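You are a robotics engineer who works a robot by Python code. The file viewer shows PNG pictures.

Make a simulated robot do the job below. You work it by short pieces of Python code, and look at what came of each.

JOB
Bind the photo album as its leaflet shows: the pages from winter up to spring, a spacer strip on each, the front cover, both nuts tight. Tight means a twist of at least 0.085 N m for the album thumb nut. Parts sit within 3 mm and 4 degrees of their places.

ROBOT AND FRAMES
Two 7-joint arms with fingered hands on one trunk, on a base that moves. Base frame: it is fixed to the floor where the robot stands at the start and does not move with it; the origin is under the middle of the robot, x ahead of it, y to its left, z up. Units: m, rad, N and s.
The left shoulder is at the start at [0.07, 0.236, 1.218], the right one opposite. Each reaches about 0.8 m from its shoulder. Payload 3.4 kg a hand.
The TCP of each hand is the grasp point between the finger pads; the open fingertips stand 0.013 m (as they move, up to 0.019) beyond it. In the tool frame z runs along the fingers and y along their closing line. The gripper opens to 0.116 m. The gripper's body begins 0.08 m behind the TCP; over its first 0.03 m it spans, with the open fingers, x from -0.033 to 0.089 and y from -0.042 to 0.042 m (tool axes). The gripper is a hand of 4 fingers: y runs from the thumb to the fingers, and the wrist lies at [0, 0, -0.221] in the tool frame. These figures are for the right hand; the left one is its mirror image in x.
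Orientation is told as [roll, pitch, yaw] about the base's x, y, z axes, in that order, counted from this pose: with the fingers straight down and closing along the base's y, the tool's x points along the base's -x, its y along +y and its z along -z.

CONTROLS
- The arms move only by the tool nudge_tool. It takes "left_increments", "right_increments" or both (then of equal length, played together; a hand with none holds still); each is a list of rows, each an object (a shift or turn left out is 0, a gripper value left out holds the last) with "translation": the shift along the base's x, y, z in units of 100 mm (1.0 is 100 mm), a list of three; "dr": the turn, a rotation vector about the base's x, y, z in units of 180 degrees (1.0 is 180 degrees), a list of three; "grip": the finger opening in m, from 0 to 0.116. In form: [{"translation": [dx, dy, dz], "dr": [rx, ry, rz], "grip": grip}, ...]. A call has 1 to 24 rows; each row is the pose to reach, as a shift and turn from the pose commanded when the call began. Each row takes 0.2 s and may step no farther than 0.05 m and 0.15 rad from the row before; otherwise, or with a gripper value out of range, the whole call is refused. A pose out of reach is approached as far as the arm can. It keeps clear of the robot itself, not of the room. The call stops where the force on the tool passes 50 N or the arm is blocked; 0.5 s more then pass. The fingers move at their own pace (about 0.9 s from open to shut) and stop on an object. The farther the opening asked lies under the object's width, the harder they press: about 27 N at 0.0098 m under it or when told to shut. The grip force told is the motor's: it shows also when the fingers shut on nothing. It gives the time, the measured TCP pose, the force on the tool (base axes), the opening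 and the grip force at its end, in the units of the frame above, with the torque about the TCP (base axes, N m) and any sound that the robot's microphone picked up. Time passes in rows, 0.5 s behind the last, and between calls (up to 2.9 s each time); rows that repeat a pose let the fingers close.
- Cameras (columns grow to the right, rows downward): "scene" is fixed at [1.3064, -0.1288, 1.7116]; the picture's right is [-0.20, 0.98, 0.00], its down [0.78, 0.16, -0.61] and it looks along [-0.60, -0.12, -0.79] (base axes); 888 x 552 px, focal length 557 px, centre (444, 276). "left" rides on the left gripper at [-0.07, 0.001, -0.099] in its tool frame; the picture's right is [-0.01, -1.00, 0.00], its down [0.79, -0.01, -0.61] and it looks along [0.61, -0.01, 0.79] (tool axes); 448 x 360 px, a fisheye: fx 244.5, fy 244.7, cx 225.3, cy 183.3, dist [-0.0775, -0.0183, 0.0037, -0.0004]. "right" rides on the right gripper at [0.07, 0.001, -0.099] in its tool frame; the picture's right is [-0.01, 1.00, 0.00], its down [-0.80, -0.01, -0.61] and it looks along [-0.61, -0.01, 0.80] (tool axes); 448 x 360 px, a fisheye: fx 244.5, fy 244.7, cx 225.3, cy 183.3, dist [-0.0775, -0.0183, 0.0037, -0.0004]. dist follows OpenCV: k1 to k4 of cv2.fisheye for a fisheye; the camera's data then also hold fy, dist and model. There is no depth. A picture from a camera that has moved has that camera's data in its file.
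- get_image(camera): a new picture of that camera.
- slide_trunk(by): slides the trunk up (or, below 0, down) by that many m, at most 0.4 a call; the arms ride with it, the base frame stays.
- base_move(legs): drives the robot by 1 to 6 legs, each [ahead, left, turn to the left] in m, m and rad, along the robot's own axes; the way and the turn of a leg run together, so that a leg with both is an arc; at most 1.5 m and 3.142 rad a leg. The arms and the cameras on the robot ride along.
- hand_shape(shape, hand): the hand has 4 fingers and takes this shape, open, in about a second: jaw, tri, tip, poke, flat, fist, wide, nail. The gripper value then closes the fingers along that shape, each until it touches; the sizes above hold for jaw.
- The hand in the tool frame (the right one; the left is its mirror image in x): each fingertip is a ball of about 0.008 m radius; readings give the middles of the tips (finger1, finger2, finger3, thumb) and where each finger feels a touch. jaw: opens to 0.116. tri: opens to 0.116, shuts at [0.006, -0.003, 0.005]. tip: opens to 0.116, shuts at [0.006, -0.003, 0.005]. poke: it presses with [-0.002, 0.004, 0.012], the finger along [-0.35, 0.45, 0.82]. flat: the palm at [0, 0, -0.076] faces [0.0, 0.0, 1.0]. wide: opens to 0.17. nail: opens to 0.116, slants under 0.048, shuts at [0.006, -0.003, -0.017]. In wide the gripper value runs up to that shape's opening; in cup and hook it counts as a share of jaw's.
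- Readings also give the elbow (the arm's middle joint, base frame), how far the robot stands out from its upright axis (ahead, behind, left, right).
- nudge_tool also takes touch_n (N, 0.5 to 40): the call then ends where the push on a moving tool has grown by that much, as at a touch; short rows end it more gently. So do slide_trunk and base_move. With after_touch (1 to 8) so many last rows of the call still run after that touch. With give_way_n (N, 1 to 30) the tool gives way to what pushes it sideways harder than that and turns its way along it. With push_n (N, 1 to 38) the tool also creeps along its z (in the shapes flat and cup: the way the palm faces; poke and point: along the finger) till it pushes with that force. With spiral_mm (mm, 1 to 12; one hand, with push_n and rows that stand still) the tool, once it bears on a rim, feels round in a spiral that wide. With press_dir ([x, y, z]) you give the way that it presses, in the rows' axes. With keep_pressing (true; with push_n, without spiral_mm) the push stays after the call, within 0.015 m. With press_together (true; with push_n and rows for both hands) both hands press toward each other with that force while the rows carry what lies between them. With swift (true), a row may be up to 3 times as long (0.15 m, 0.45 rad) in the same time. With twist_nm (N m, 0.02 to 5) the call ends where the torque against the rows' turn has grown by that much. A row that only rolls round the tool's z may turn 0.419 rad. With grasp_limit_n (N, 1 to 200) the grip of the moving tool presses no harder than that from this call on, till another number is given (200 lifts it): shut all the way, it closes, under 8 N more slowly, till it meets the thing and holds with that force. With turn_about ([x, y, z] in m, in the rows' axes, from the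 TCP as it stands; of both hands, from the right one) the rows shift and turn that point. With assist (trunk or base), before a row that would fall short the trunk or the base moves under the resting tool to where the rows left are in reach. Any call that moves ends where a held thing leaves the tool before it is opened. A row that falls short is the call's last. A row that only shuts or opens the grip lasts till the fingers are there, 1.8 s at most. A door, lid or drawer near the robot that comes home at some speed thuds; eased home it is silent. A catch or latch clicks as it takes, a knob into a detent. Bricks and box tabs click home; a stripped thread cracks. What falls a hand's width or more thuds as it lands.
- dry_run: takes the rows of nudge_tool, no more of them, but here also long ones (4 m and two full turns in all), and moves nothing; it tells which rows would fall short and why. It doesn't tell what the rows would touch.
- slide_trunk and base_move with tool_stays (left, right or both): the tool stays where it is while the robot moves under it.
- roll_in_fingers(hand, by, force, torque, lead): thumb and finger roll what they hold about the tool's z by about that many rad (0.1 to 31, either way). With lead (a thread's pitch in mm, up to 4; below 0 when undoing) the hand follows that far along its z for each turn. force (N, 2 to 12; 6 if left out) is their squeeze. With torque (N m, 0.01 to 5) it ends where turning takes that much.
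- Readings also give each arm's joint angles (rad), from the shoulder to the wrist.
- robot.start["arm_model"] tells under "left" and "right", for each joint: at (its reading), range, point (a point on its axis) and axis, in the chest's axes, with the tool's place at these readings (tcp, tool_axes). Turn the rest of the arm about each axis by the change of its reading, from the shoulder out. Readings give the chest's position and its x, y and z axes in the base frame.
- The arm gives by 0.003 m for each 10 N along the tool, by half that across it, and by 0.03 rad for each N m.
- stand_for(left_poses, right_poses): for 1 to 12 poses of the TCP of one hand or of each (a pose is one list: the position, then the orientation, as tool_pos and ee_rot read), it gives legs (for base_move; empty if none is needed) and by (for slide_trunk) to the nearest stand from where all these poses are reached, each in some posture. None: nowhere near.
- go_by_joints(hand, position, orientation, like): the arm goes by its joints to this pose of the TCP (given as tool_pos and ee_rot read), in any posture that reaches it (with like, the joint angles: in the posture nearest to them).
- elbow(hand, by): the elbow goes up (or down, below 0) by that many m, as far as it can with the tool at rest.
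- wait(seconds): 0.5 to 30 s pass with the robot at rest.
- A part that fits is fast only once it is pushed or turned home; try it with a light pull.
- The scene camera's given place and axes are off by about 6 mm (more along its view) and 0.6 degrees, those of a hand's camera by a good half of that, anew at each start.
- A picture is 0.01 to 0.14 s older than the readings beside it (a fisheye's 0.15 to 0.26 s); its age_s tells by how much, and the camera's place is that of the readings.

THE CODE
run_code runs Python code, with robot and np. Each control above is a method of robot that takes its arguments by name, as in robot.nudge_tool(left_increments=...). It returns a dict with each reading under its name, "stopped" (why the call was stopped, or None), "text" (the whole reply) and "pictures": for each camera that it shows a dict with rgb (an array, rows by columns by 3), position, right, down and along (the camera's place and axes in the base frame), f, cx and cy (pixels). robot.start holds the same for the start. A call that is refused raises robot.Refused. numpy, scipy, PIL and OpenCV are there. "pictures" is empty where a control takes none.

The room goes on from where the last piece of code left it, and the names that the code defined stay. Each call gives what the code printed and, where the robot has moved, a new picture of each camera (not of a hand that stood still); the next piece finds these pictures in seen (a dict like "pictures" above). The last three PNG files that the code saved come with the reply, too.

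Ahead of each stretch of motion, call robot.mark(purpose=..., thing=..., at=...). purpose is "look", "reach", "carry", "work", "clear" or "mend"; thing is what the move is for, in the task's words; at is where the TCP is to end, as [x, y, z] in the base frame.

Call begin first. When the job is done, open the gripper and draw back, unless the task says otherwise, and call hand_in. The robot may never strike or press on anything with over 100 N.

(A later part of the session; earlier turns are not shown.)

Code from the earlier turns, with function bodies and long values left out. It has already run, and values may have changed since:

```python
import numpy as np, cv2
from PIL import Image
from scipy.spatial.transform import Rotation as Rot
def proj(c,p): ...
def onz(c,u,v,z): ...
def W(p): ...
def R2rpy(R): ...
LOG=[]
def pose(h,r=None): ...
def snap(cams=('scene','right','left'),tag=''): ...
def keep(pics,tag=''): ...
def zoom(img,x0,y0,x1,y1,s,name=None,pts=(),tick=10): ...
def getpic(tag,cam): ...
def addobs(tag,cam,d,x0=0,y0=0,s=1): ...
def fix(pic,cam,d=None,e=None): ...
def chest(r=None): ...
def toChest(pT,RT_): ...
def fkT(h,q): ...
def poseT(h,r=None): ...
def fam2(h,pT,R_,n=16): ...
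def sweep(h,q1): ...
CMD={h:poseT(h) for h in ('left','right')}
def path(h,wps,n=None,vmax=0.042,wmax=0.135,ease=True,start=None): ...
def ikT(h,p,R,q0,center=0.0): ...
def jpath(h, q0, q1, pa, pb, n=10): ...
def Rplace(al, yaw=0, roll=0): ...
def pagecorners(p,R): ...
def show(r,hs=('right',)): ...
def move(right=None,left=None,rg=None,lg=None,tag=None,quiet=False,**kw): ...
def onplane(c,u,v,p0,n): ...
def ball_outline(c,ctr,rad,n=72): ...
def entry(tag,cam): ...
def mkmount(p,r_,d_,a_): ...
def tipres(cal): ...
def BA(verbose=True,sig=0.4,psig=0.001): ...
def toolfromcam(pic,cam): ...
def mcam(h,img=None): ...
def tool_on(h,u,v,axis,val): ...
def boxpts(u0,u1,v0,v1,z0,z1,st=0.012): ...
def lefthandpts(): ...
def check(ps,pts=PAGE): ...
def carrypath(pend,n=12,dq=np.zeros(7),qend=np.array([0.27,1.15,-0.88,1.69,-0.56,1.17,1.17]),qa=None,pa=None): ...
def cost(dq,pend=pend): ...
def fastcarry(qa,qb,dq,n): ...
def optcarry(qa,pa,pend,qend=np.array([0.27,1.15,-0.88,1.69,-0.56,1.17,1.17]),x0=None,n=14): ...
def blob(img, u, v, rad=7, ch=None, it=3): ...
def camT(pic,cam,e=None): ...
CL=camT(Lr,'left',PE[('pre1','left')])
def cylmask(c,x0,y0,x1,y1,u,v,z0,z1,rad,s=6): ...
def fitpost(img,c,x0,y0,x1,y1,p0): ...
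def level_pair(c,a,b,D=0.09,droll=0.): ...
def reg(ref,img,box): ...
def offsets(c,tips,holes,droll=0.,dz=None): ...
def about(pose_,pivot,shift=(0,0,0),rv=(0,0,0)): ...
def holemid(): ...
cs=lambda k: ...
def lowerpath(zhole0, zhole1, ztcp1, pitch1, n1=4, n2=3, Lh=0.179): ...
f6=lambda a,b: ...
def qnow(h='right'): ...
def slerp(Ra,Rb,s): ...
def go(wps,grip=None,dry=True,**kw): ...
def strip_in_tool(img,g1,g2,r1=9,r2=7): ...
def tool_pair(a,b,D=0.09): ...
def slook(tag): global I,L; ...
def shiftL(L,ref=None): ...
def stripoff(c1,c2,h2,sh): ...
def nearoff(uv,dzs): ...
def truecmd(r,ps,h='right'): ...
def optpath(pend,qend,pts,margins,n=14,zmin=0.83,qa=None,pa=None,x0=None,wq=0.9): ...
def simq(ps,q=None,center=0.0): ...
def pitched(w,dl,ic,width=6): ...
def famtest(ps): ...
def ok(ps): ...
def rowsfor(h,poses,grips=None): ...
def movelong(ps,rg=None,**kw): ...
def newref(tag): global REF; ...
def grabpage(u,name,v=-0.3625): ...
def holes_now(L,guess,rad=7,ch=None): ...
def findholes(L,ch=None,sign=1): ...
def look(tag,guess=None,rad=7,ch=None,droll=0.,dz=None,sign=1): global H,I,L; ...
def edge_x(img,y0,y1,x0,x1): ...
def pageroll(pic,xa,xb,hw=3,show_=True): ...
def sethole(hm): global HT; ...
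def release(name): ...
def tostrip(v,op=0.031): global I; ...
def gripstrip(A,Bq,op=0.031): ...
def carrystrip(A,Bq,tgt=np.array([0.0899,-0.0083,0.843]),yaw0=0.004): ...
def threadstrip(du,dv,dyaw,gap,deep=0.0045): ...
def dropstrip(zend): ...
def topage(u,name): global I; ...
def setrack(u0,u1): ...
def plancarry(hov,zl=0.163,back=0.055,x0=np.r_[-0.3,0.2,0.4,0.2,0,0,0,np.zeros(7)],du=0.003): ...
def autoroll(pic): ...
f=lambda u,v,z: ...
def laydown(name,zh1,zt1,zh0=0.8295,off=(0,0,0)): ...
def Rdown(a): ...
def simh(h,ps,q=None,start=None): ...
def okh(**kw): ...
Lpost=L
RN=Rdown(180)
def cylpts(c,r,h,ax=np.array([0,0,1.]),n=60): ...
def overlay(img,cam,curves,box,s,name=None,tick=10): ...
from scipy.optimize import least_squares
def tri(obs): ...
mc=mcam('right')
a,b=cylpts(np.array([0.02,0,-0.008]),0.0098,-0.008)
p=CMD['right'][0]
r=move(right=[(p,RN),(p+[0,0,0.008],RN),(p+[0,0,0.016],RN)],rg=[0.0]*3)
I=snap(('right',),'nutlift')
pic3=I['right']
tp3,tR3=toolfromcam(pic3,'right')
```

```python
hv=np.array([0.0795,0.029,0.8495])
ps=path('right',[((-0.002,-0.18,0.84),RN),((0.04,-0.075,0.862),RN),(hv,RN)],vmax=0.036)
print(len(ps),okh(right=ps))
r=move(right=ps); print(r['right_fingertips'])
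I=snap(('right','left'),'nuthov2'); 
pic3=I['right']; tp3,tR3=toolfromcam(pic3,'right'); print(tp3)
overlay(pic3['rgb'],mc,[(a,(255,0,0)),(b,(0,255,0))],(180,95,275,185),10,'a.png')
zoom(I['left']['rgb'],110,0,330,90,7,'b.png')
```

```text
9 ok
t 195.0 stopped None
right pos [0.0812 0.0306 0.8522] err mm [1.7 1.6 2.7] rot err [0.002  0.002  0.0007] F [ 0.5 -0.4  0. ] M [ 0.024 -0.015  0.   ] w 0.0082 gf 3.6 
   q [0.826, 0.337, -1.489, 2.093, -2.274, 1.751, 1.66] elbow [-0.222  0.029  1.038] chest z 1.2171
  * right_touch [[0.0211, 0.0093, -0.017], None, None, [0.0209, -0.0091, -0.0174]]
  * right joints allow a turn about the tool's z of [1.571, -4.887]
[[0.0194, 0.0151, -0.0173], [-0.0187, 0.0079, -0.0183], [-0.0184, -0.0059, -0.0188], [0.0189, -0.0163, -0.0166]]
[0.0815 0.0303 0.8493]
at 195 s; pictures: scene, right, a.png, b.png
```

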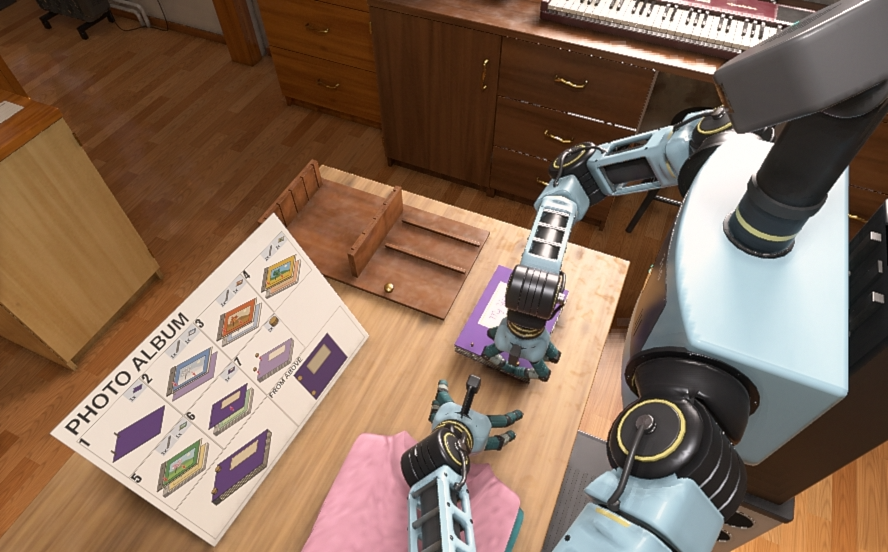

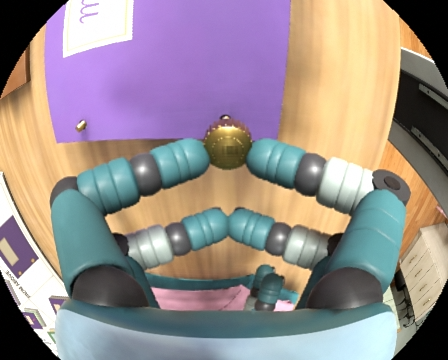

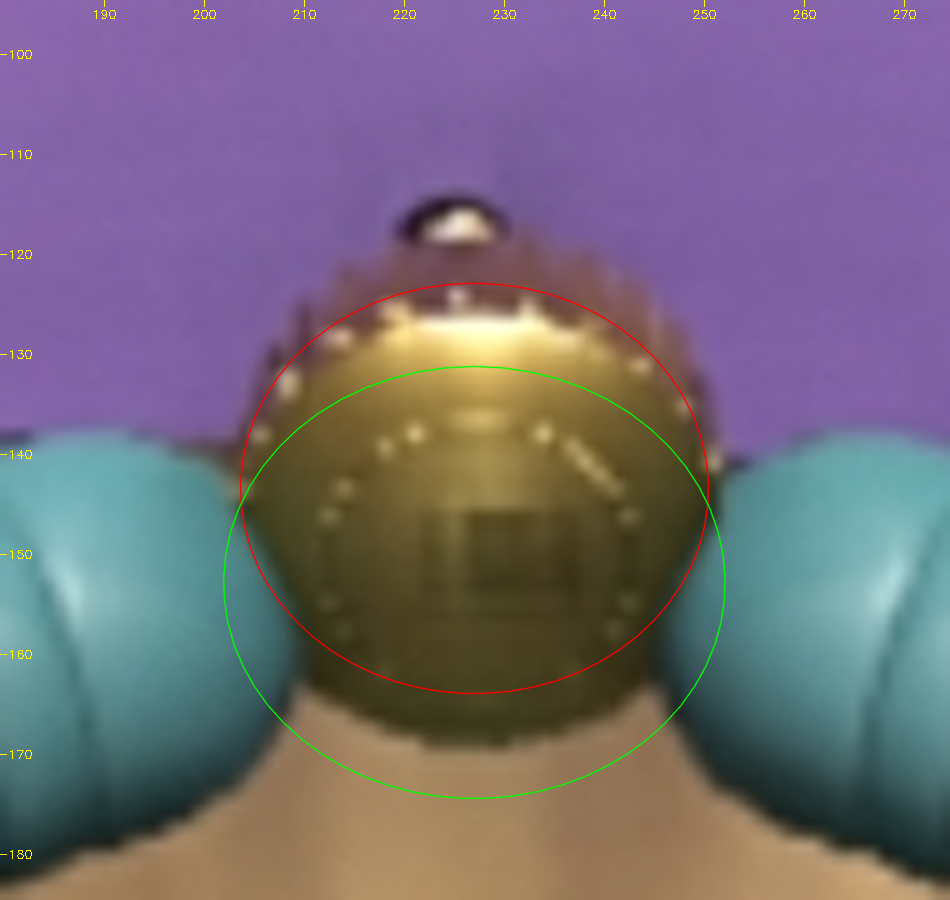

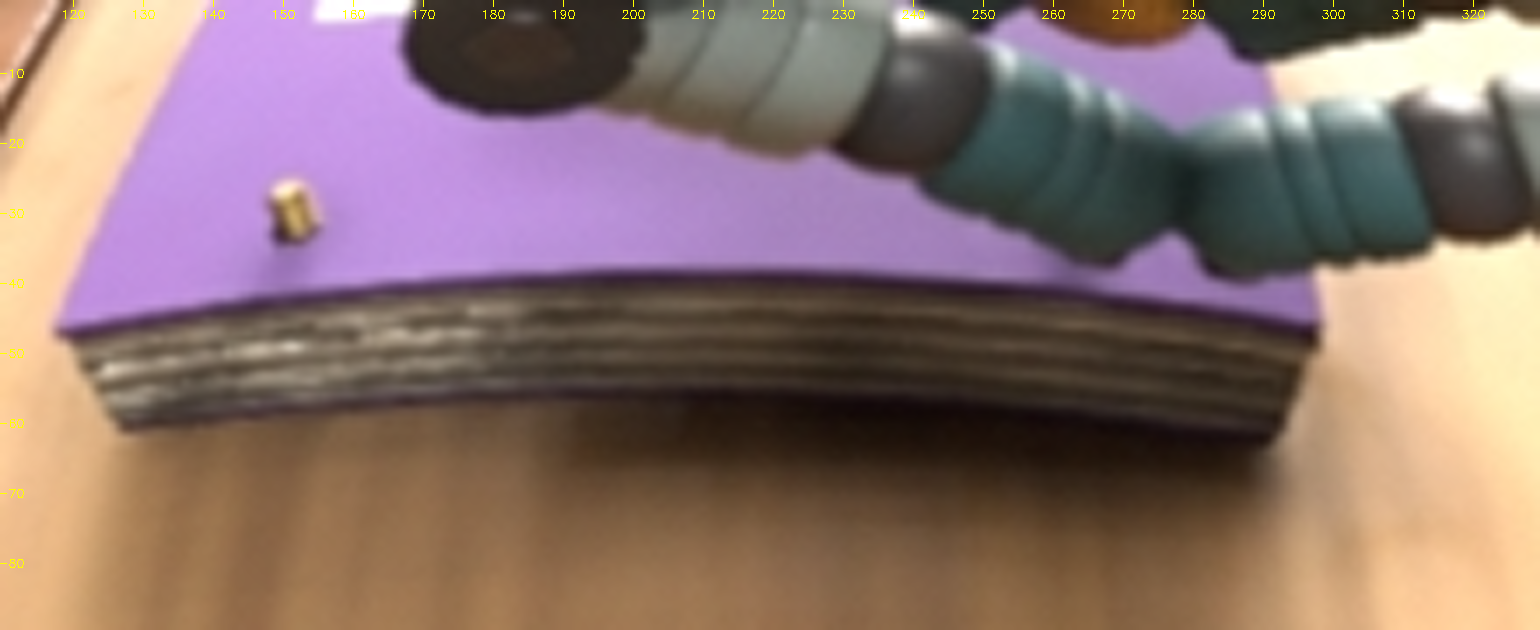

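```python
cam3=camT(pic3,'right')
z=zoom(pic3['rgb'],68,110,98,140,20,tick=2); z2=zoom(pic3['rgb'],210,105,240,135,20,tick=2); z3=zoom(I['left']['rgb'],255,0,285,30,20,tick=2)
Image.fromarray(np.hstack([z,z2,z3])).save('a.png')
shL=np.array([reg(Lpost['rgb'],I['left']['rgb'],(116,20,165,68))]); print('left shift',shL)
off=np.array([-1.6,2.3]); 
PL1=onz(CL,*(np.array([150.2,27.4])-off),0.832); PL2=onz(CL,*(np.array([262.9,26.6])-off),0.832); print('posts left cam',PL1,PL2)
for zb in (0.851,0.853,0.855,0.857):
    qL=onz(CL,*(np.array([270.0,6.0])-off-shL[0]),zb); qR=onz(cam3,227.5,117.7,zb)
    print(zb,'left: nut-post',(qL-[0.0097,0.002,0]-PL2).round(4),' right nut centre',(qR+[0.0097,0,0]).round(4),((qR+[0.0097,0,0]-tp3)@tR3).round(4))
print('hole rim',onz(cam3,225,114.2,0.8245)+[0.003,0,0],'post1',onz(cam3,80,125,0.832))
```

```text
left shift [[ 0.5334 -0.9788]]
posts left cam [ 0.0573 -0.0584  0.832 ] [0.0612 0.032  0.832 ]
0.851 left: nut-post [-0.0167  0.0015  0.019 ]  right nut centre [0.0617 0.0306 0.851 ] [ 0.0198  0.0002 -0.0016]
0.853 left: nut-post [-0.0142  0.0009  0.021 ]  right nut centre [0.0609 0.0306 0.853 ] [ 0.0206  0.0002 -0.0036]
0.855 left: nut-post [-0.0116  0.0003  0.023 ]  right nut centre [0.0601 0.0306 0.855 ] [ 0.0214  0.0002 -0.0056]
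0.857 left: nut-post [-0.0091 -0.0003  0.025 ]  right nut centre [0.0593 0.0306 0.857 ] [ 0.0222  0.0002 -0.0076]
hole rim [0.0635 0.0292 0.8245] post1 [ 0.0575 -0.0576  0.832 ]
at 195 s; pictures: a.png
```

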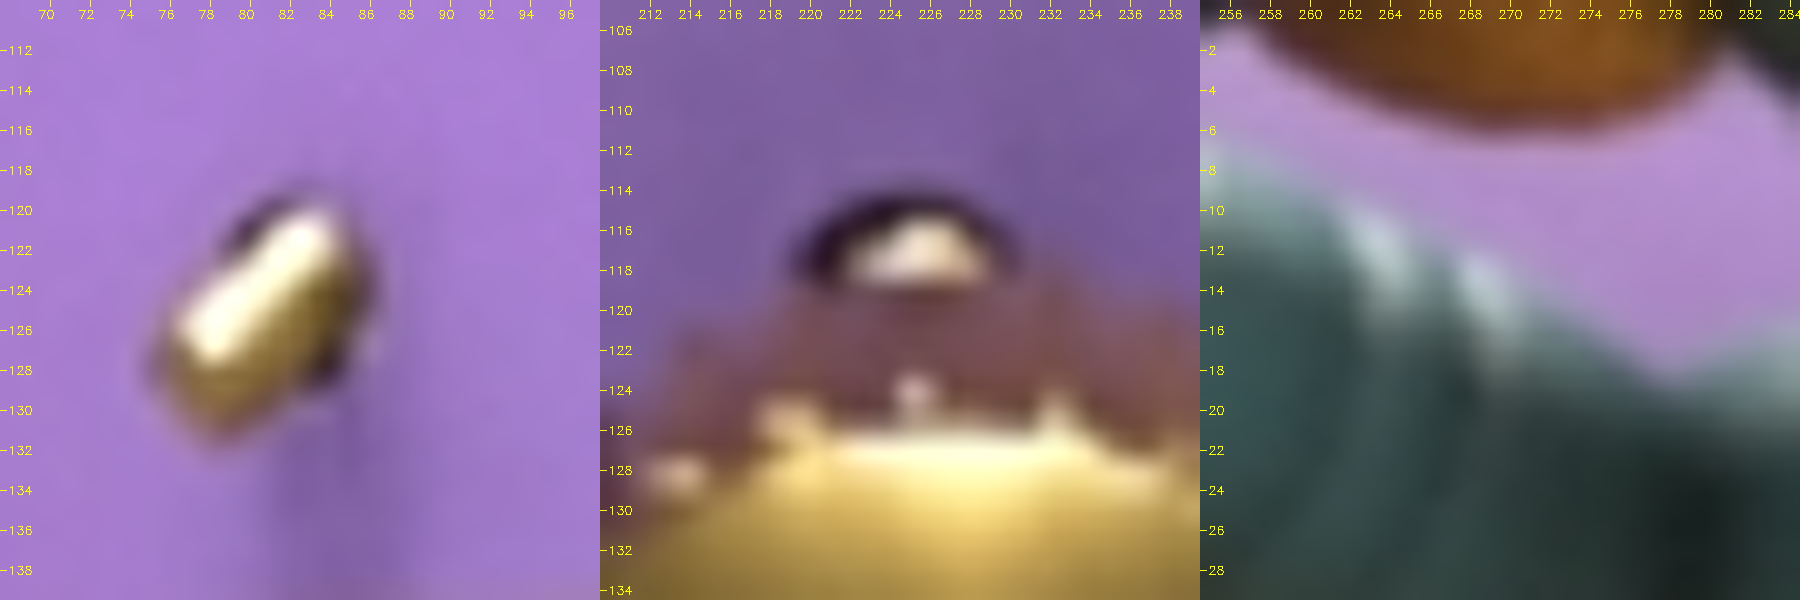

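```python
def nutfeat(cam,c,ax,r,h):
    # c: bottom centre, ax: unit axis (bottom->top); returns projected bottom and top rims
    e1=np.cross(ax,[0,1,0]); e1/=np.linalg.norm(e1); e2=np.cross(ax,e1); an=np.linspace(0,2*np.pi,181)
    ring=r*(np.outer(np.cos(an),e1)+np.outer(np.sin(an),e2))
    return c+ring,c+ring+ax*h
def feats(cam,c,ax,r,h):
    a,b=nutfeat(cam,c,ax,r,h); pa,pb=proj(cam,a),proj(cam,b)
    return np.array([pa[:,1].min(),pb[:,1].min(),pb[:,1].max(),pb[:,0].min(),pb[:,0].max()])
s=least_squares(lambda x:feats(mc,np.array([x[0],x[1],-0.008]),np.array([0,0,-1.]),x[2],x[3])-[122.3,130.2,173.7,203.5,252.7],[0.02,0,0.01,0.008],x_scale=1e-3); print('on tray',s.x.round(4),s.fun.round(2)); NR,NH=s.x[2:]
print('base pair',level_pair(cam3,(82.3,123.8),(224.8,119.0)))
for zc in (0.8245,0.8225): print(zc,onz(cam3,82.3,123.8,zc),onz(cam3,224.8,119.0,zc),onz(cam3,78.8,128.3,zc+0.0075))
for zb in (-0.006,-0.007,-0.008,-0.009,-0.010):
    s=least_squares(lambda x:feats(mc,np.array([x[0],x[1],zb]),np.array([np.sin(x[2]),0,-np.cos(x[2])]),NR,NH)-[118.7,124.5,169.3,203,251.7],[0.02,0,0.0],x_scale=[1e-3,1e-3,.1])
    c=tp3+tR3@np.array([s.x[0],s.x[1],zb]); ax=tR3@np.array([np.sin(s.x[2]),0,-np.cos(s.x[2])])
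    PR2=onz(cam3,225.5,119.3,0.8245); PR2[2]=0.832
    pa=proj(CL,nutfeat(CL,c-PR2+PL2,ax,NR,NH)[0])+off+shL[0]; k=pa[:,1].argmax()
    print(zb,s.x.round(4),s.fun.round(1),'nut-post',(c-PR2).round(4),'left pred',pa[k].round(1))
```

```text
on tray [0.0203 0.0005 0.0097 0.0079] [ 0.    0.28 -0.31 -0.26  0.26]
base pair (array([ 0.0596, -0.0608,  0.8249]), array([0.0632, 0.0291, 0.8249]))
0.8245 [ 0.0598 -0.0611  0.8245] [0.0633 0.0291 0.8245] [ 0.0596 -0.0593  0.832 ]
0.8225 [ 0.0605 -0.0626  0.8225] [0.0641 0.0291 0.8225] [ 0.0604 -0.0608  0.83  ]
-0.006 [0.0208 0.0002 0.0954] [-0.   0.   0.1 -0.2  0.2] nut-post [-0.0028  0.001   0.0234] left pred [273.1  11.3]
-0.007 [0.0213 0.0002 0.0834] [-0.3  0.   0.3 -0.5  0.5] nut-post [-0.0034  0.001   0.0244] left pred [273.2  10.1]
-0.008 [0.0219 0.0002 0.0701] [-0.6  0.1  0.6 -0.8  0.8] nut-post [-0.0039  0.001   0.0254] left pred [273.3   8.9]
-0.009 [0.0225 0.0002 0.0557] [-0.9  0.2  0.9 -1.1  1.1] nut-post [-0.0045  0.001   0.0264] left pred [273.3   7.7]
-0.01 [0.0231 0.0002 0.0399] [-1.2  0.2  1.2 -1.4  1.4] nut-post [-0.0051  0.001   0.0274] left pred [273.4   6.6]
at 195 s; pictures: none, as the robot has not moved
```

```python
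p=CMD['right'][0]; tg=p+[0.0036,-0.0008,-0.0215]
r=move(right=path('right',[(tg,RN)],n=3)); print(r['right_fingertips'])
I=snap(('right','left'),'nutlow2'); 
pic3=I['right']; tp3,tR3=toolfromcam(pic3,'right'); cam3=camT(pic3,'right'); print(tp3)
z1=zoom(pic3['rgb'],190,105,265,180,10); z2=zoom(I['left']['rgb'],235,0,295,50,15,tick=5)
Image.fromarray(np.hstack([z1,z2])).save('a.png')
shL=reg(Lpost['rgb'],I['left']['rgb'],(116,20,165,68)); print('left shift',shL)
zoom(I['left']['rgb'],110,0,330,90,7,'b.png')
```

```text
t 196.0 stopped None
right pos [0.0851 0.0305 0.8294] err mm [2.  2.3 1.4] rot err [0.003  0.002  0.0007] F [ 0.2 -0.1 -0.3] M [-0.022  0.005 -0.01 ] w 0.0082 gf 2.8 
   q [0.805, 0.328, -1.522, 2.037, -2.314, 1.7, 1.642] elbow [-0.219  0.034  1.03 ] chest z 1.2171
  * right_touch [[0.0212, 0.009, -0.017], None, None, [0.0207, -0.0095, -0.0175]]
  * right joints allow a turn about the tool's z of [1.745, -5.061]
[[0.0194, 0.0151, -0.0173], [-0.0187, 0.0079, -0.0183], [-0.0184, -0.0059, -0.0188], [0.0189, -0.0163, -0.0166]]
[0.0863 0.0302 0.8275]
left shift [ 0.6001 -1.0184]
at 196 s; pictures: scene, right, a.png, b.png
```

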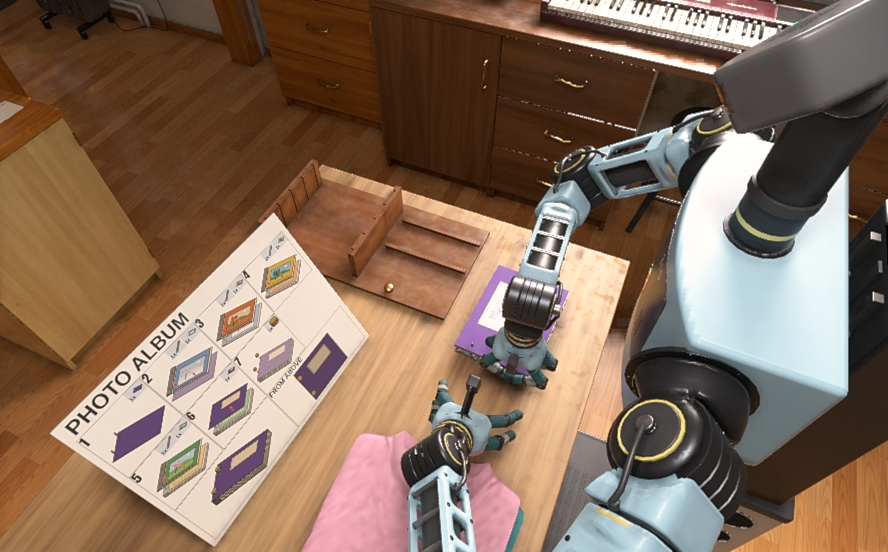

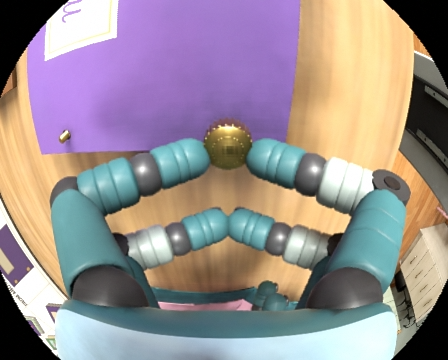

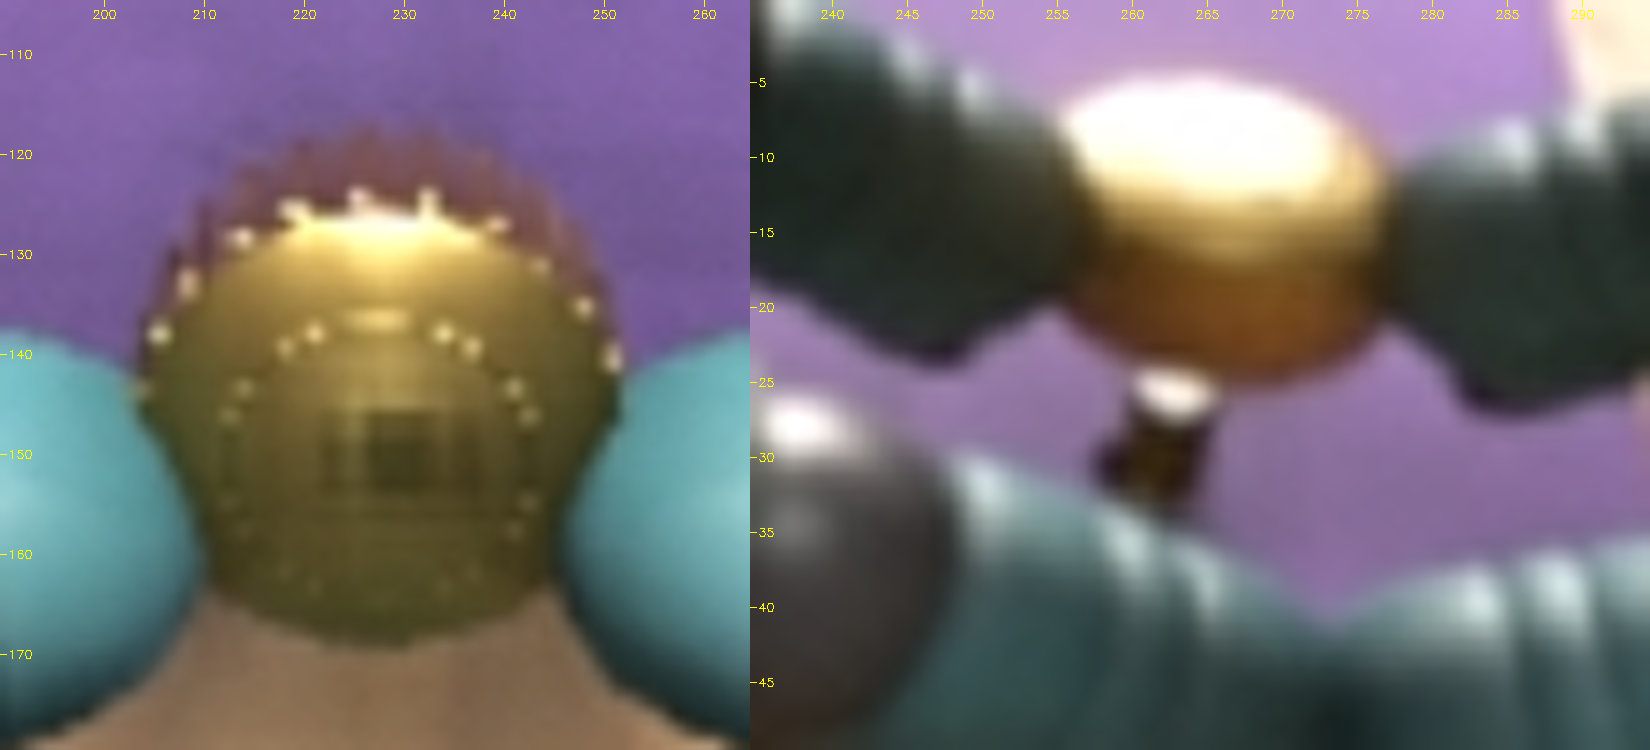

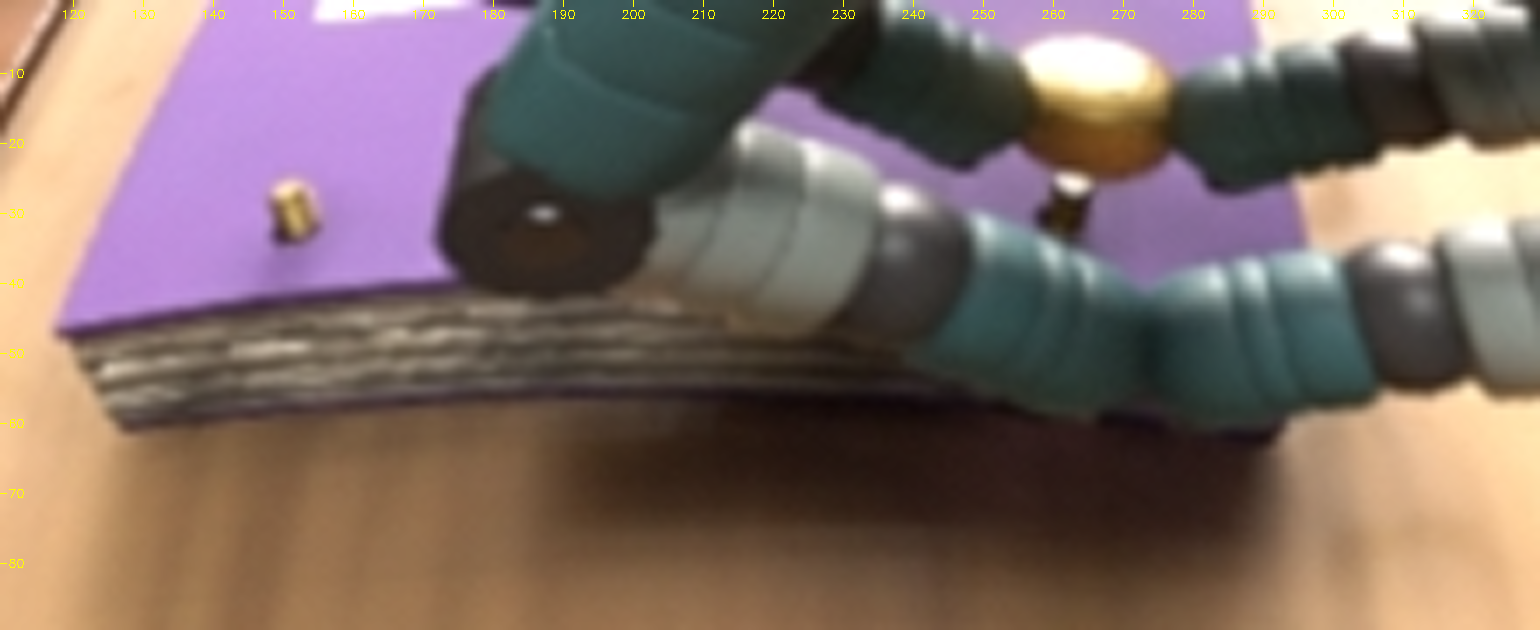

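```python
prevR=[e for e in LOG if e['cam']=='right' and e['tag']=='nuthov2'][-1]['pic']; camP=camT(prevR,'right')
from scipy.ndimage import map_coordinates
def ortho(pic,cam,z,u0,u1,v0,v1,res=0.0005):
    U,V=np.meshgrid(np.arange(u0,u1,res),np.arange(v0,v1,res),indexing='ij'); P=np.stack([U,V,0*U+z],-1); q=proj(cam,P)
    return np.stack([map_coordinates(pic['rgb'][...,k].astype(float),[q[...,1],q[...,0]],order=3,mode='nearest') for k in range(3)],-1).clip(0,255)
def regpose(picA,camA,picB,camB,z,boxes):
    # shift (du,dv,dz,yaw) to add to camB so that the plane z looks as from camA
    pts=np.vstack([np.stack(np.meshgrid(np.arange(a,b,0.0006),np.arange(c,d,0.0006),[z],indexing='ij'),-1).reshape(-1,3) for a,b,c,d in boxes])
    def pre(p): g=np.log(p['rgb'].astype(np.float32)+15); return cv2.GaussianBlur(g,(0,0),1.0)-cv2.GaussianBlur(g,(0,0),4)
    A,B=pre(picA),pre(picB)
    def samp(G,cam,P): q=proj(cam,P); return np.stack([map_coordinates(G[...,k],[q[:,1],q[:,0]],order=1,mode='nearest') for k in range(3)],-1)
    a=samp(A,camA,pts); c0=np.array([0.06,0,z])
    def tf(x,P): return c0+(P-c0)@Rot.from_euler('z',x[3]).as_matrix().T+x[:3]
    s=least_squares(lambda x:(samp(B,camB,tf(x*[1e-3,1e-3,1e-3,1e-2],pts))-a).ravel(),np.zeros(4)+0.01,diff_step=None,loss='soft_l1',f_scale=0.05,jac='3-point',x_scale=1.0)
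    x=s.x*[1e-3,1e-3,1e-3,1e-2]; return (lambda P:tf(x,P)),x
oa=ortho(prevR,camP,0.8249,-0.06,0.09,-0.11,0.09); ob=ortho(pic3,cam3,0.8249,-0.06,0.09,-0.11,0.09)
Image.fromarray(np.hstack([oa,ob]).astype(np.uint8)).resize((1600,600)).save('a.png')
tf,x=regpose(prevR,camP,pic3,cam3,0.8249,[(-0.03,0.012,-0.075,-0.015),(0.03,0.077,-0.098,-0.075),(0.0,0.06,0.05,0.07),(0.068,0.078,-0.09,-0.045)]); print(x)
PR2=tf(np.array([0.0632,0.0296,0.8249]))+[0,0,0.006]; print('post2 right frame',PR2)
tipL=onz(CL,*(np.array([262.9,25.8])-off),0.832)
for k in (1.0,0.98,0.96):
    o=mc['position']; c=o+(np.array([0.0208,0.0002,-0.006])-o)*k; c=tp3+tR3@c; ax=tR3@np.array([np.sin(0.095),0,-np.cos(0.095)])
    A,B=nutfeat(CL,c-PR2+tipL,ax,NR*k,NH*k); pa=proj(CL,A)+off; pb=proj(CL,B)+off
    print(k,'nut-post',(c-PR2).round(4),'pred low',pa[pa[:,1].argmax()].round(1),'x',pa[:,0].min().round(1),pa[:,0].max().round(1),'top y',pb[:,1].min().round(1),pb[:,1].max().round(1))
overlay(I['left']['rgb'],dict(CL,cx=CL['cx']+off[0],cy=CL['cy']+off[1]),[(A,(255,0,0)),(B,(0,255,0))],(235,0,295,50),18,'b.png',tick=5)
```

```text
[ 0.0024 -0.0004 -0.0033  0.0004]
post2 right frame [0.0656 0.0292 0.8276]
1.0 nut-post [-0.0001  0.0012  0.0059] pred low [268.9  28.1] x 252.8 277.6 top y 8.4 21.1
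0.98 nut-post [-0.0011  0.0012  0.0077] pred low [269.5  25.7] x 253.1 277.6 top y 6.6 18.8
0.96 nut-post [-0.002   0.0012  0.0096] pred low [269.6  23.4] x 253.5 277.6 top y 4.8 16.5
at 196 s; pictures: a.png, b.png
```

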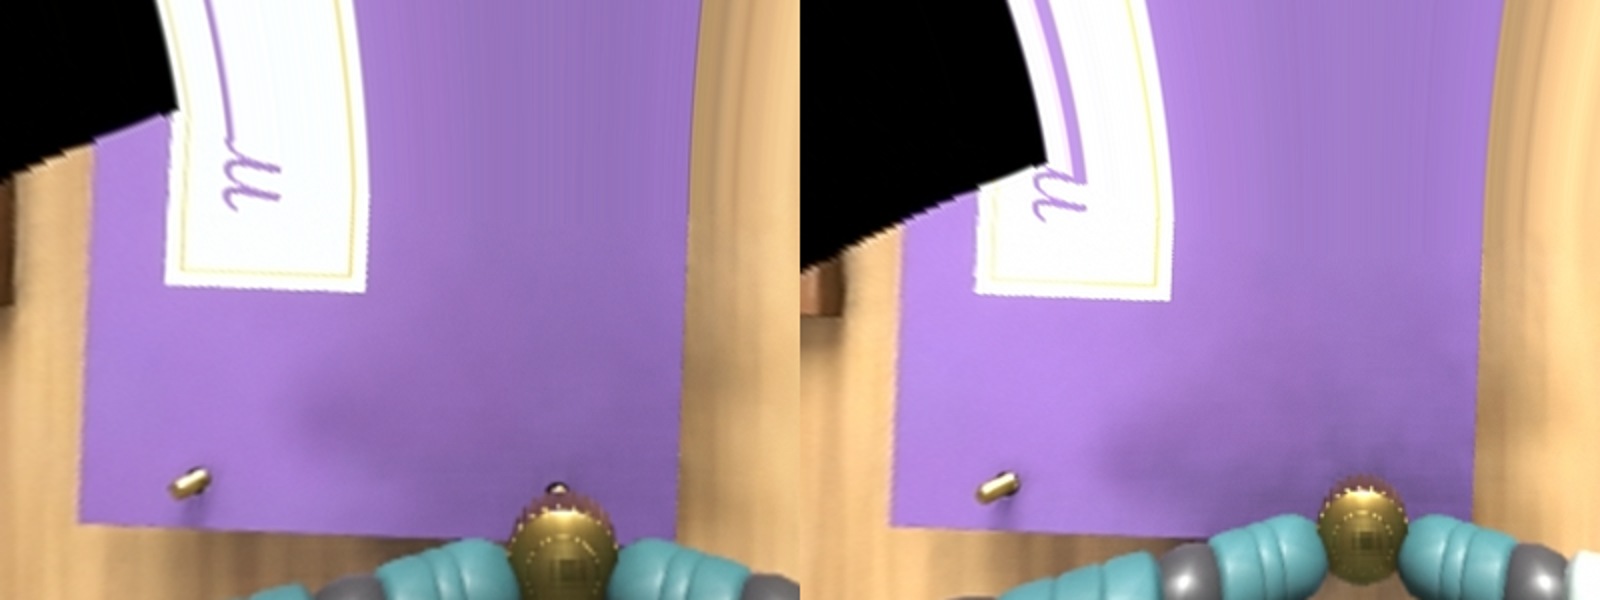

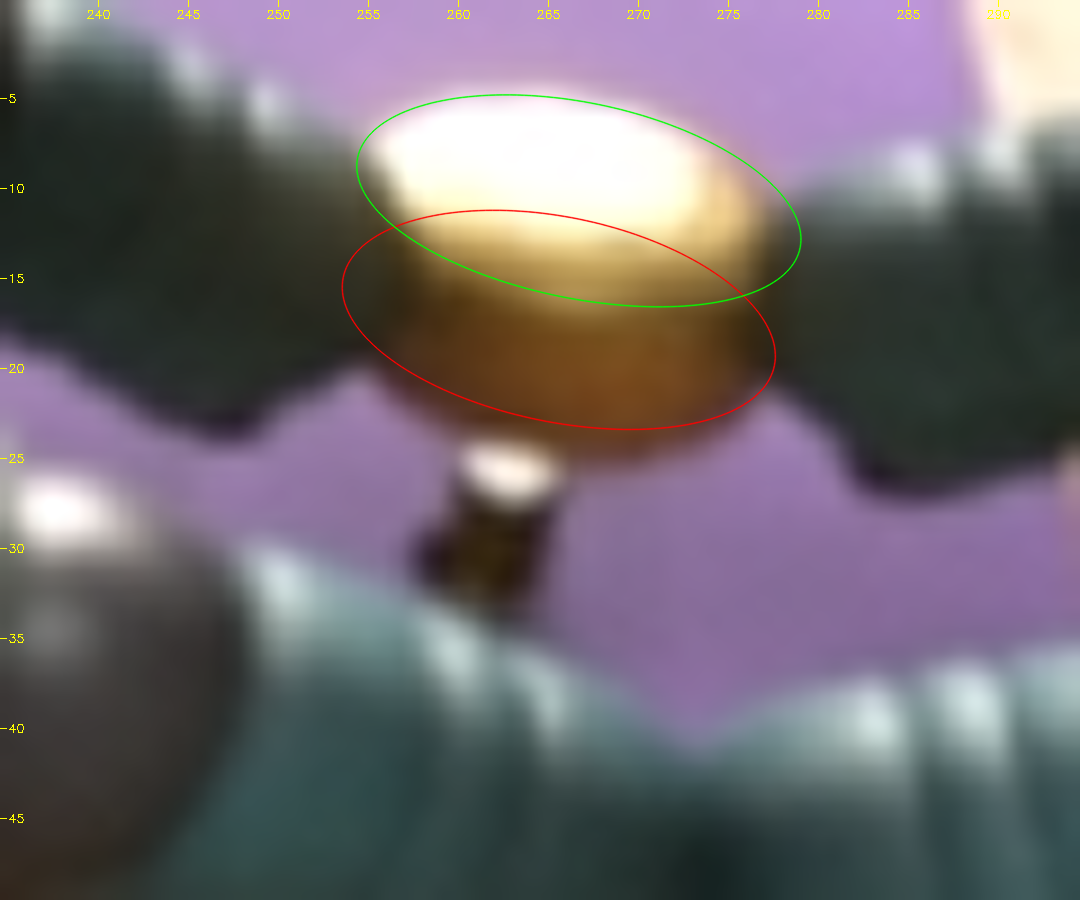

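```python
p=CMD['right'][0]; tg=p+[0.0011,-0.0015,-0.0065]
r=move(right=[(p+[0.0011,-0.0015,-0.003],RN),(tg,RN)]); print(r['right_fingertips'])
def nutlook(tag,post=np.array([0.0632,0.0296,0.8249]),tipPx=None,box=(235,0,295,50),regbox=(116,20,165,68),boxes=[(-0.01,0.012,-0.075,-0.015),(0.03,0.077,-0.098,-0.075),(0.0,0.06,0.05,0.07),(0.068,0.078,-0.09,-0.045)],nut=(0.0208,0.0002,-0.006,0.095)):
    global I,pic3,cam3,tp3,tR3,shL
    I=snap(('right','left'),tag); pic3=I['right']; tp3,tR3=toolfromcam(pic3,'right'); cam3=camT(pic3,'right')
    shL=reg(Lpost['rgb'],I['left']['rgb'],regbox); 
    tf,x=regpose(prevR,camP,pic3,cam3,0.8249,boxes); PR=tf(post)+[0,0,0.006]
    tipPx=np.array([262.3,26.8]) if tipPx is None else tipPx
    tipL=onz(CL,*(tipPx+shL-off),0.832)
    k=0.975; o=mc['position']; c=o+(np.array(nut[:3])-o)*k; c=tp3+tR3@c; ax=tR3@np.array([np.sin(nut[3]),0,-np.cos(nut[3])])
    print('left shift',shL.round(2),'reg',x.round(4),'nut-post',(c-PR).round(4))
    A,B=nutfeat(CL,c-PR+tipL,ax,NR*k,0.009)
    z2=overlay(I['left']['rgb'],dict(CL,cx=CL['cx']+off[0],cy=CL['cy']+off[1]),[(A,(255,0,0)),(B,(0,255,0)),(np.array([tipL-[0,0,0.006],tipL+[0,0,0.02]]),(0,255,255))],box,15,tick=5)
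    A,B=nutfeat(mc,np.array(nut[:3]),np.array([np.sin(nut[3]),0,-np.cos(nut[3])]),NR,NH)
    z1=overlay(pic3['rgb'],mc,[(A,(255,0,0)),(B,(0,255,0))],(190,105,265,180),10)
    Image.fromarray(np.hstack([z1,z2])).save('a.png')
nutlook('nutlow3')
```

```text
t 196.9 stopped None
right pos [0.0866 0.0293 0.8217] err mm [2.4 2.6 0.2] rot err [0.002  0.004  0.0007] F [ 0.5 -0.3 -1. ] M [0.017 0.014 0.   ] w 0.0082 gf 3.2 
   q [0.799, 0.323, -1.531, 2.014, -2.325, 1.681, 1.632] elbow [-0.218  0.032  1.027] chest z 1.2171
  * right_touch [[0.0211, 0.0092, -0.0172], None, None, [0.021, -0.009, -0.017]]
  * right joints allow a turn about the tool's z of [1.745, -5.061]
[[0.0191, 0.0143, -0.0169], [-0.0187, 0.0079, -0.0183], [-0.0184, -0.0059, -0.0188], [0.0196, -0.0144, -0.0168]]
left shift [ 0.29 -1.32] reg [ 0.0022 -0.0001 -0.0018 -0.0016] nut-post [ 0.0014 -0.0003 -0.0005]
at 197 s; pictures: scene, right, a.png
```

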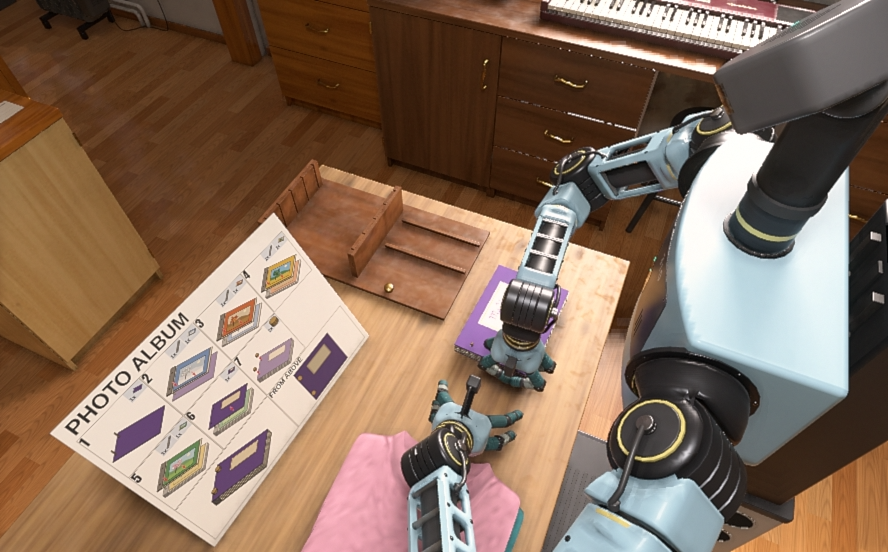

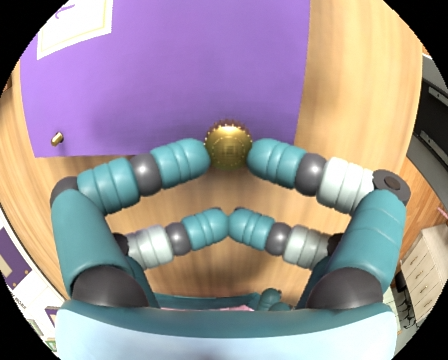

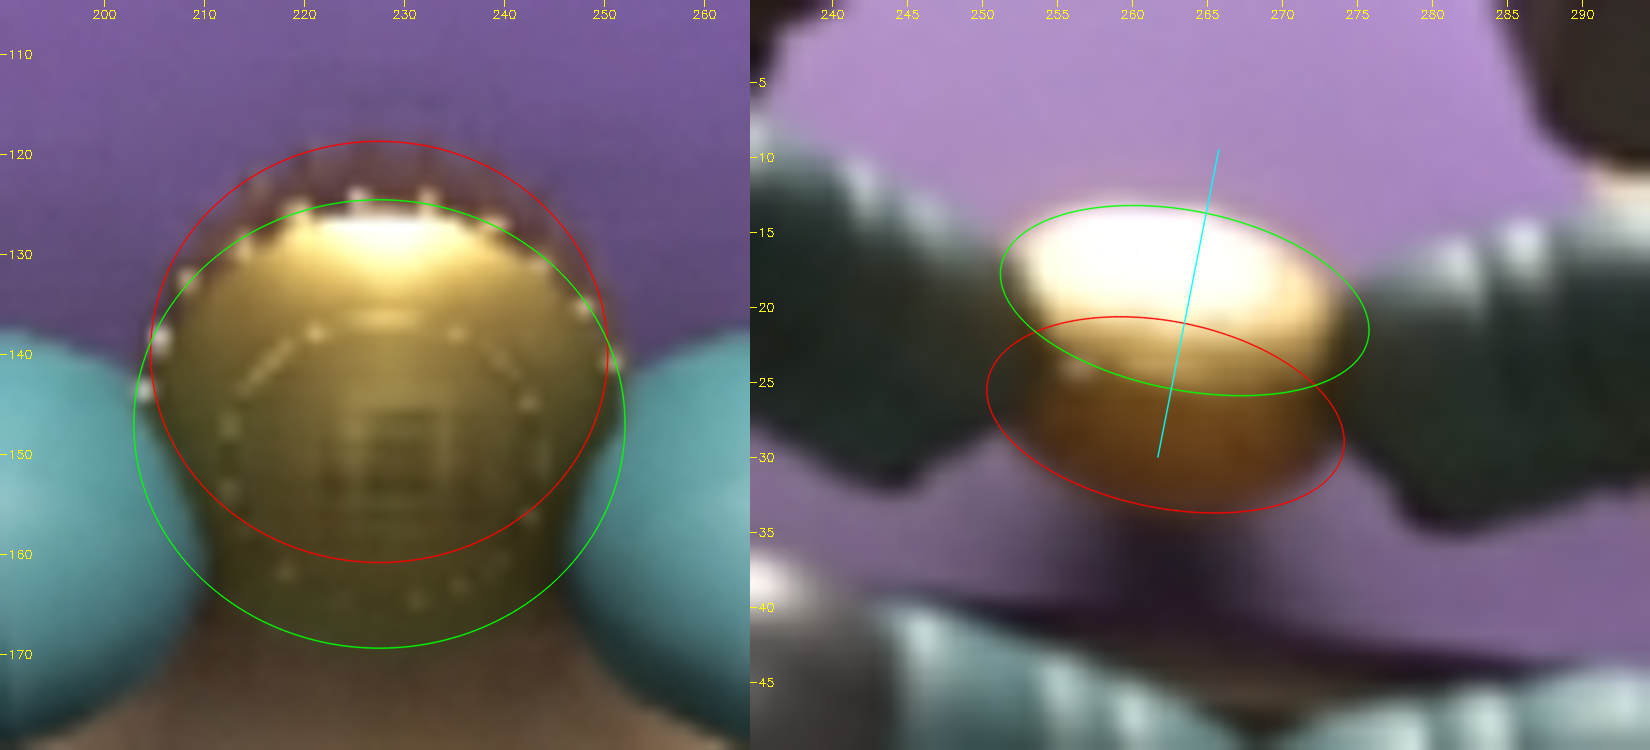

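```python
p=CMD['right'][0]
ps=[(p+[-0.0005,0,-0.001],RN),(p+[-0.0005,0,-0.002],RN),(p+[-0.0005,0,-0.003],RN)]
r=move(right=ps+[ps[-1]]*2,touch_n=2.5); print(r['right_fingertips'])
nutlook('nutlow4')
```

```text
t 198.2 stopped stopped in row 4 (right hand): the force on the tool changed by as much as was asked; the commanded pose now lies on the row's line, as far along as the tool got
right pos [0.0862 0.0296 0.8226] err mm [2.5 2.9 4.1] rot err [0.002  0.004  0.0007] F [ 2.2  0.2 -0.1] M [-0.02  -0.004  0.   ] w 0.0082 gf 3.5 
   q [0.799, 0.323, -1.532, 2.011, -2.327, 1.679, 1.63] elbow [-0.218  0.032  1.027] chest z 1.2171
  * right_touch [[0.0214, 0.0099, -0.0178], None, None, [0.0215, -0.0081, -0.0183]]
  * right joints allow a turn about the tool's z of [1.745, -5.061]
  * stopped in row 4 (right hand) the force on the tool changed by as much as was asked; the commanded pose now lies on the row's line, as far along as the tool got
[[0.0186, 0.0151, -0.0185], [-0.0187, 0.0079, -0.0183], [-0.0184, -0.0059, -0.0188], [0.0193, -0.0139, -0.0182]]
left shift [ 0.27 -1.44] reg [ 0.0016 -0.0011 -0.0004 -0.0009] nut-post [ 0.0015 -0.0004 -0.0023]
at 198 s; pictures: scene, a.png
```

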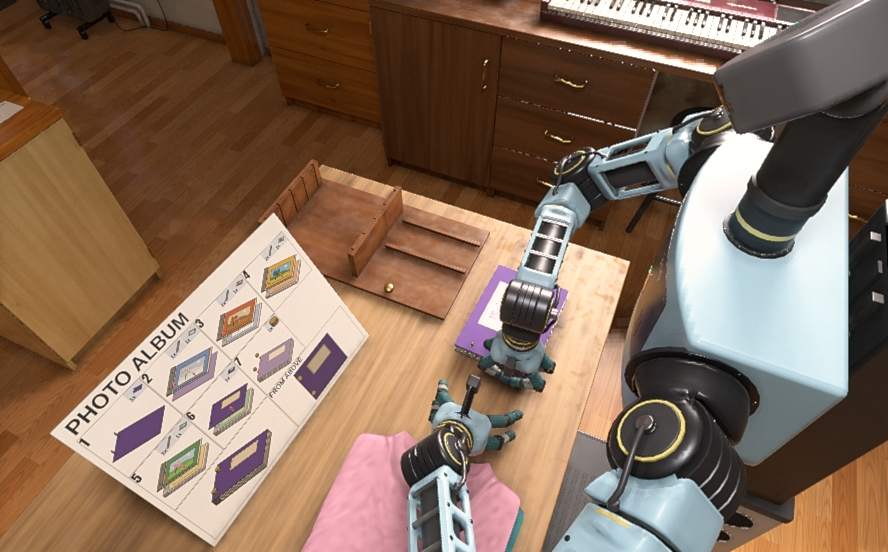

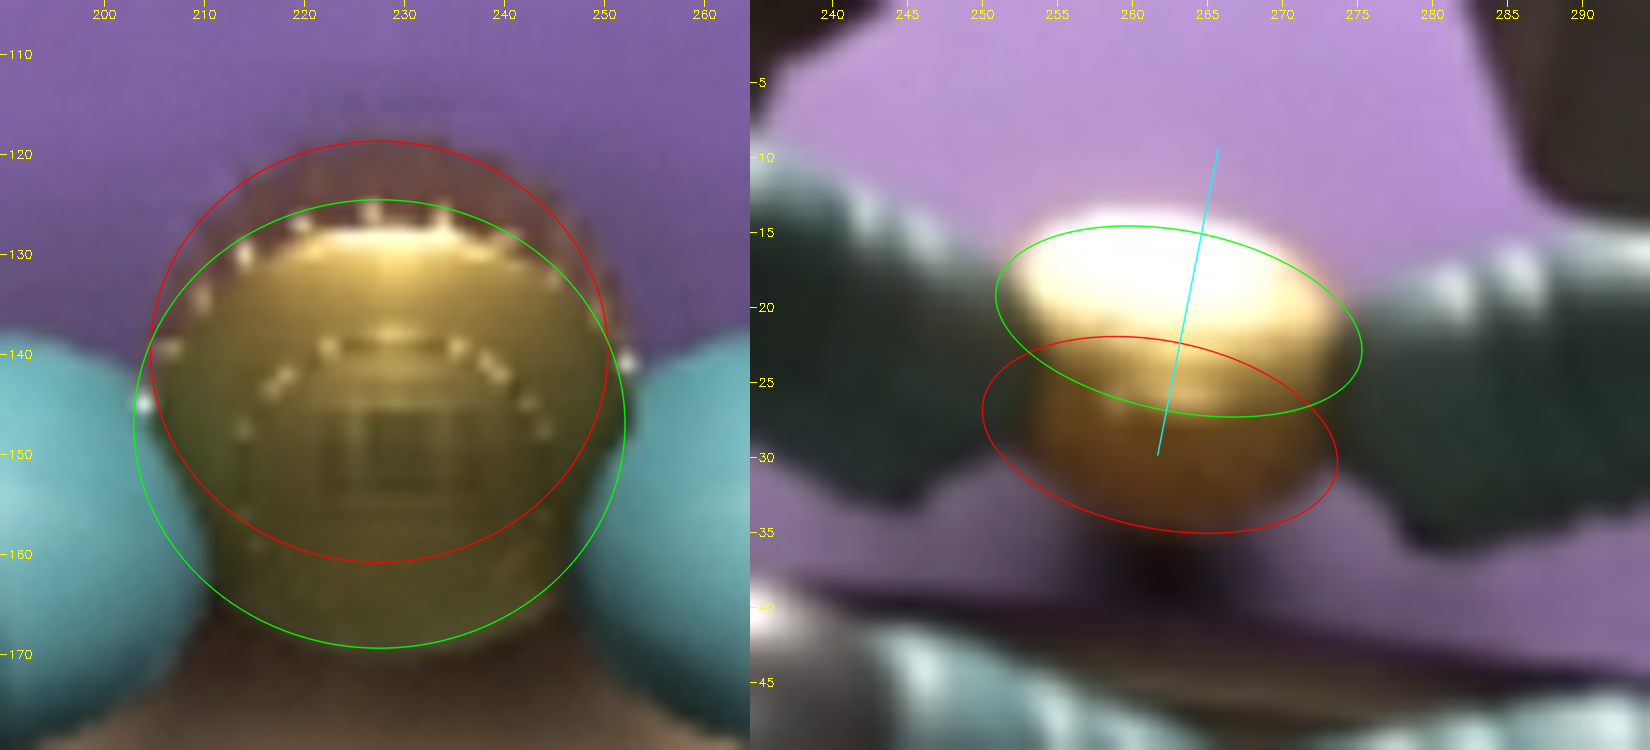

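```python
tf,x=regpose(prevR,camP,pic3,cam3,0.8249,[(-0.01,0.012,-0.075,-0.015),(0.03,0.077,-0.098,-0.075),(0.0,0.06,0.05,0.07),(0.068,0.078,-0.09,-0.045)])
B1=tf(np.array([0.0596,-0.0604,0.8249])); PR=tf(np.array([0.0632,0.0296,0.8249]))
up=np.array([0,0,1.])
cv=[(nutfeat(0,B1,up,0.003,0)[0],(0,255,255)),(nutfeat(0,B1,up,0.0022,0.006)[1],(255,0,0)),(nutfeat(0,B1,up,0.0022,0.0075)[1],(0,255,0))]
z1=overlay(pic3['rgb'],cam3,cv,(42,122,72,152),22,tick=2)
o=ortho(pic3,cam3,PR[2],0.03,0.09,-0.10,0.075,0.0002).astype(np.uint8).copy()
for q in (B1,PR): cv2.circle(o,(int((q[1]+0.10)/0.0002),int((q[0]-0.03)/0.0002)),15,(0,255,255),1)
Image.fromarray(o).save('b.png')
z2=zoom(I['left']['rgb'],136,15,166,45,22,tick=2)
Image.fromarray(np.hstack([z1,z2])).save('a.png')
print(B1,PR)
for zb in (-0.006,-0.007,-0.008,-0.009,-0.010):
    s=least_squares(lambda x:feats(mc,np.array([x[0],x[1],zb]),np.array([np.sin(x[2]),0,-np.cos(x[2])]),NR,NH)-[118.3,125.8,170.3,203.5,253.3],[0.02,0,0.0],x_scale=[1e-3,1e-3,.1])
    k=0.975; oo=mc['position']; c=tp3+tR3@(oo+(np.array([s.x[0],s.x[1],zb])-oo)*k)
    print(zb,s.x.round(4),s.fun.round(1),'nut bottom - post base',(c-PR).round(4))
```

```text
[ 0.0612 -0.0615  0.8245] [0.0648 0.0285 0.8245]
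-0.006 [0.0208 0.0006 0.0541] [ 0.7 -0.1 -0.7  0.4 -0.4] nut bottom - post base [ 0.0015 -0.      0.0037]
-0.007 [0.0213 0.0006 0.0427] [ 0.4 -0.1 -0.4  0.1 -0.1] nut bottom - post base [ 0.001  -0.      0.0046]
-0.008 [0.0219 0.0006 0.0304] [ 0.2 -0.  -0.2 -0.2  0.2] nut bottom - post base [ 0.0004 -0.      0.0056]
-0.009 [0.0225 0.0006 0.0173] [-0.1  0.   0.1 -0.5  0.5] nut bottom - post base [-0.0001 -0.      0.0066]
-0.01 [0.023  0.0006 0.0034] [-0.4  0.1  0.4 -0.8  0.8] nut bottom - post base [-0.0007 -0.      0.0076]
at 198 s; pictures: b.png, a.png
```

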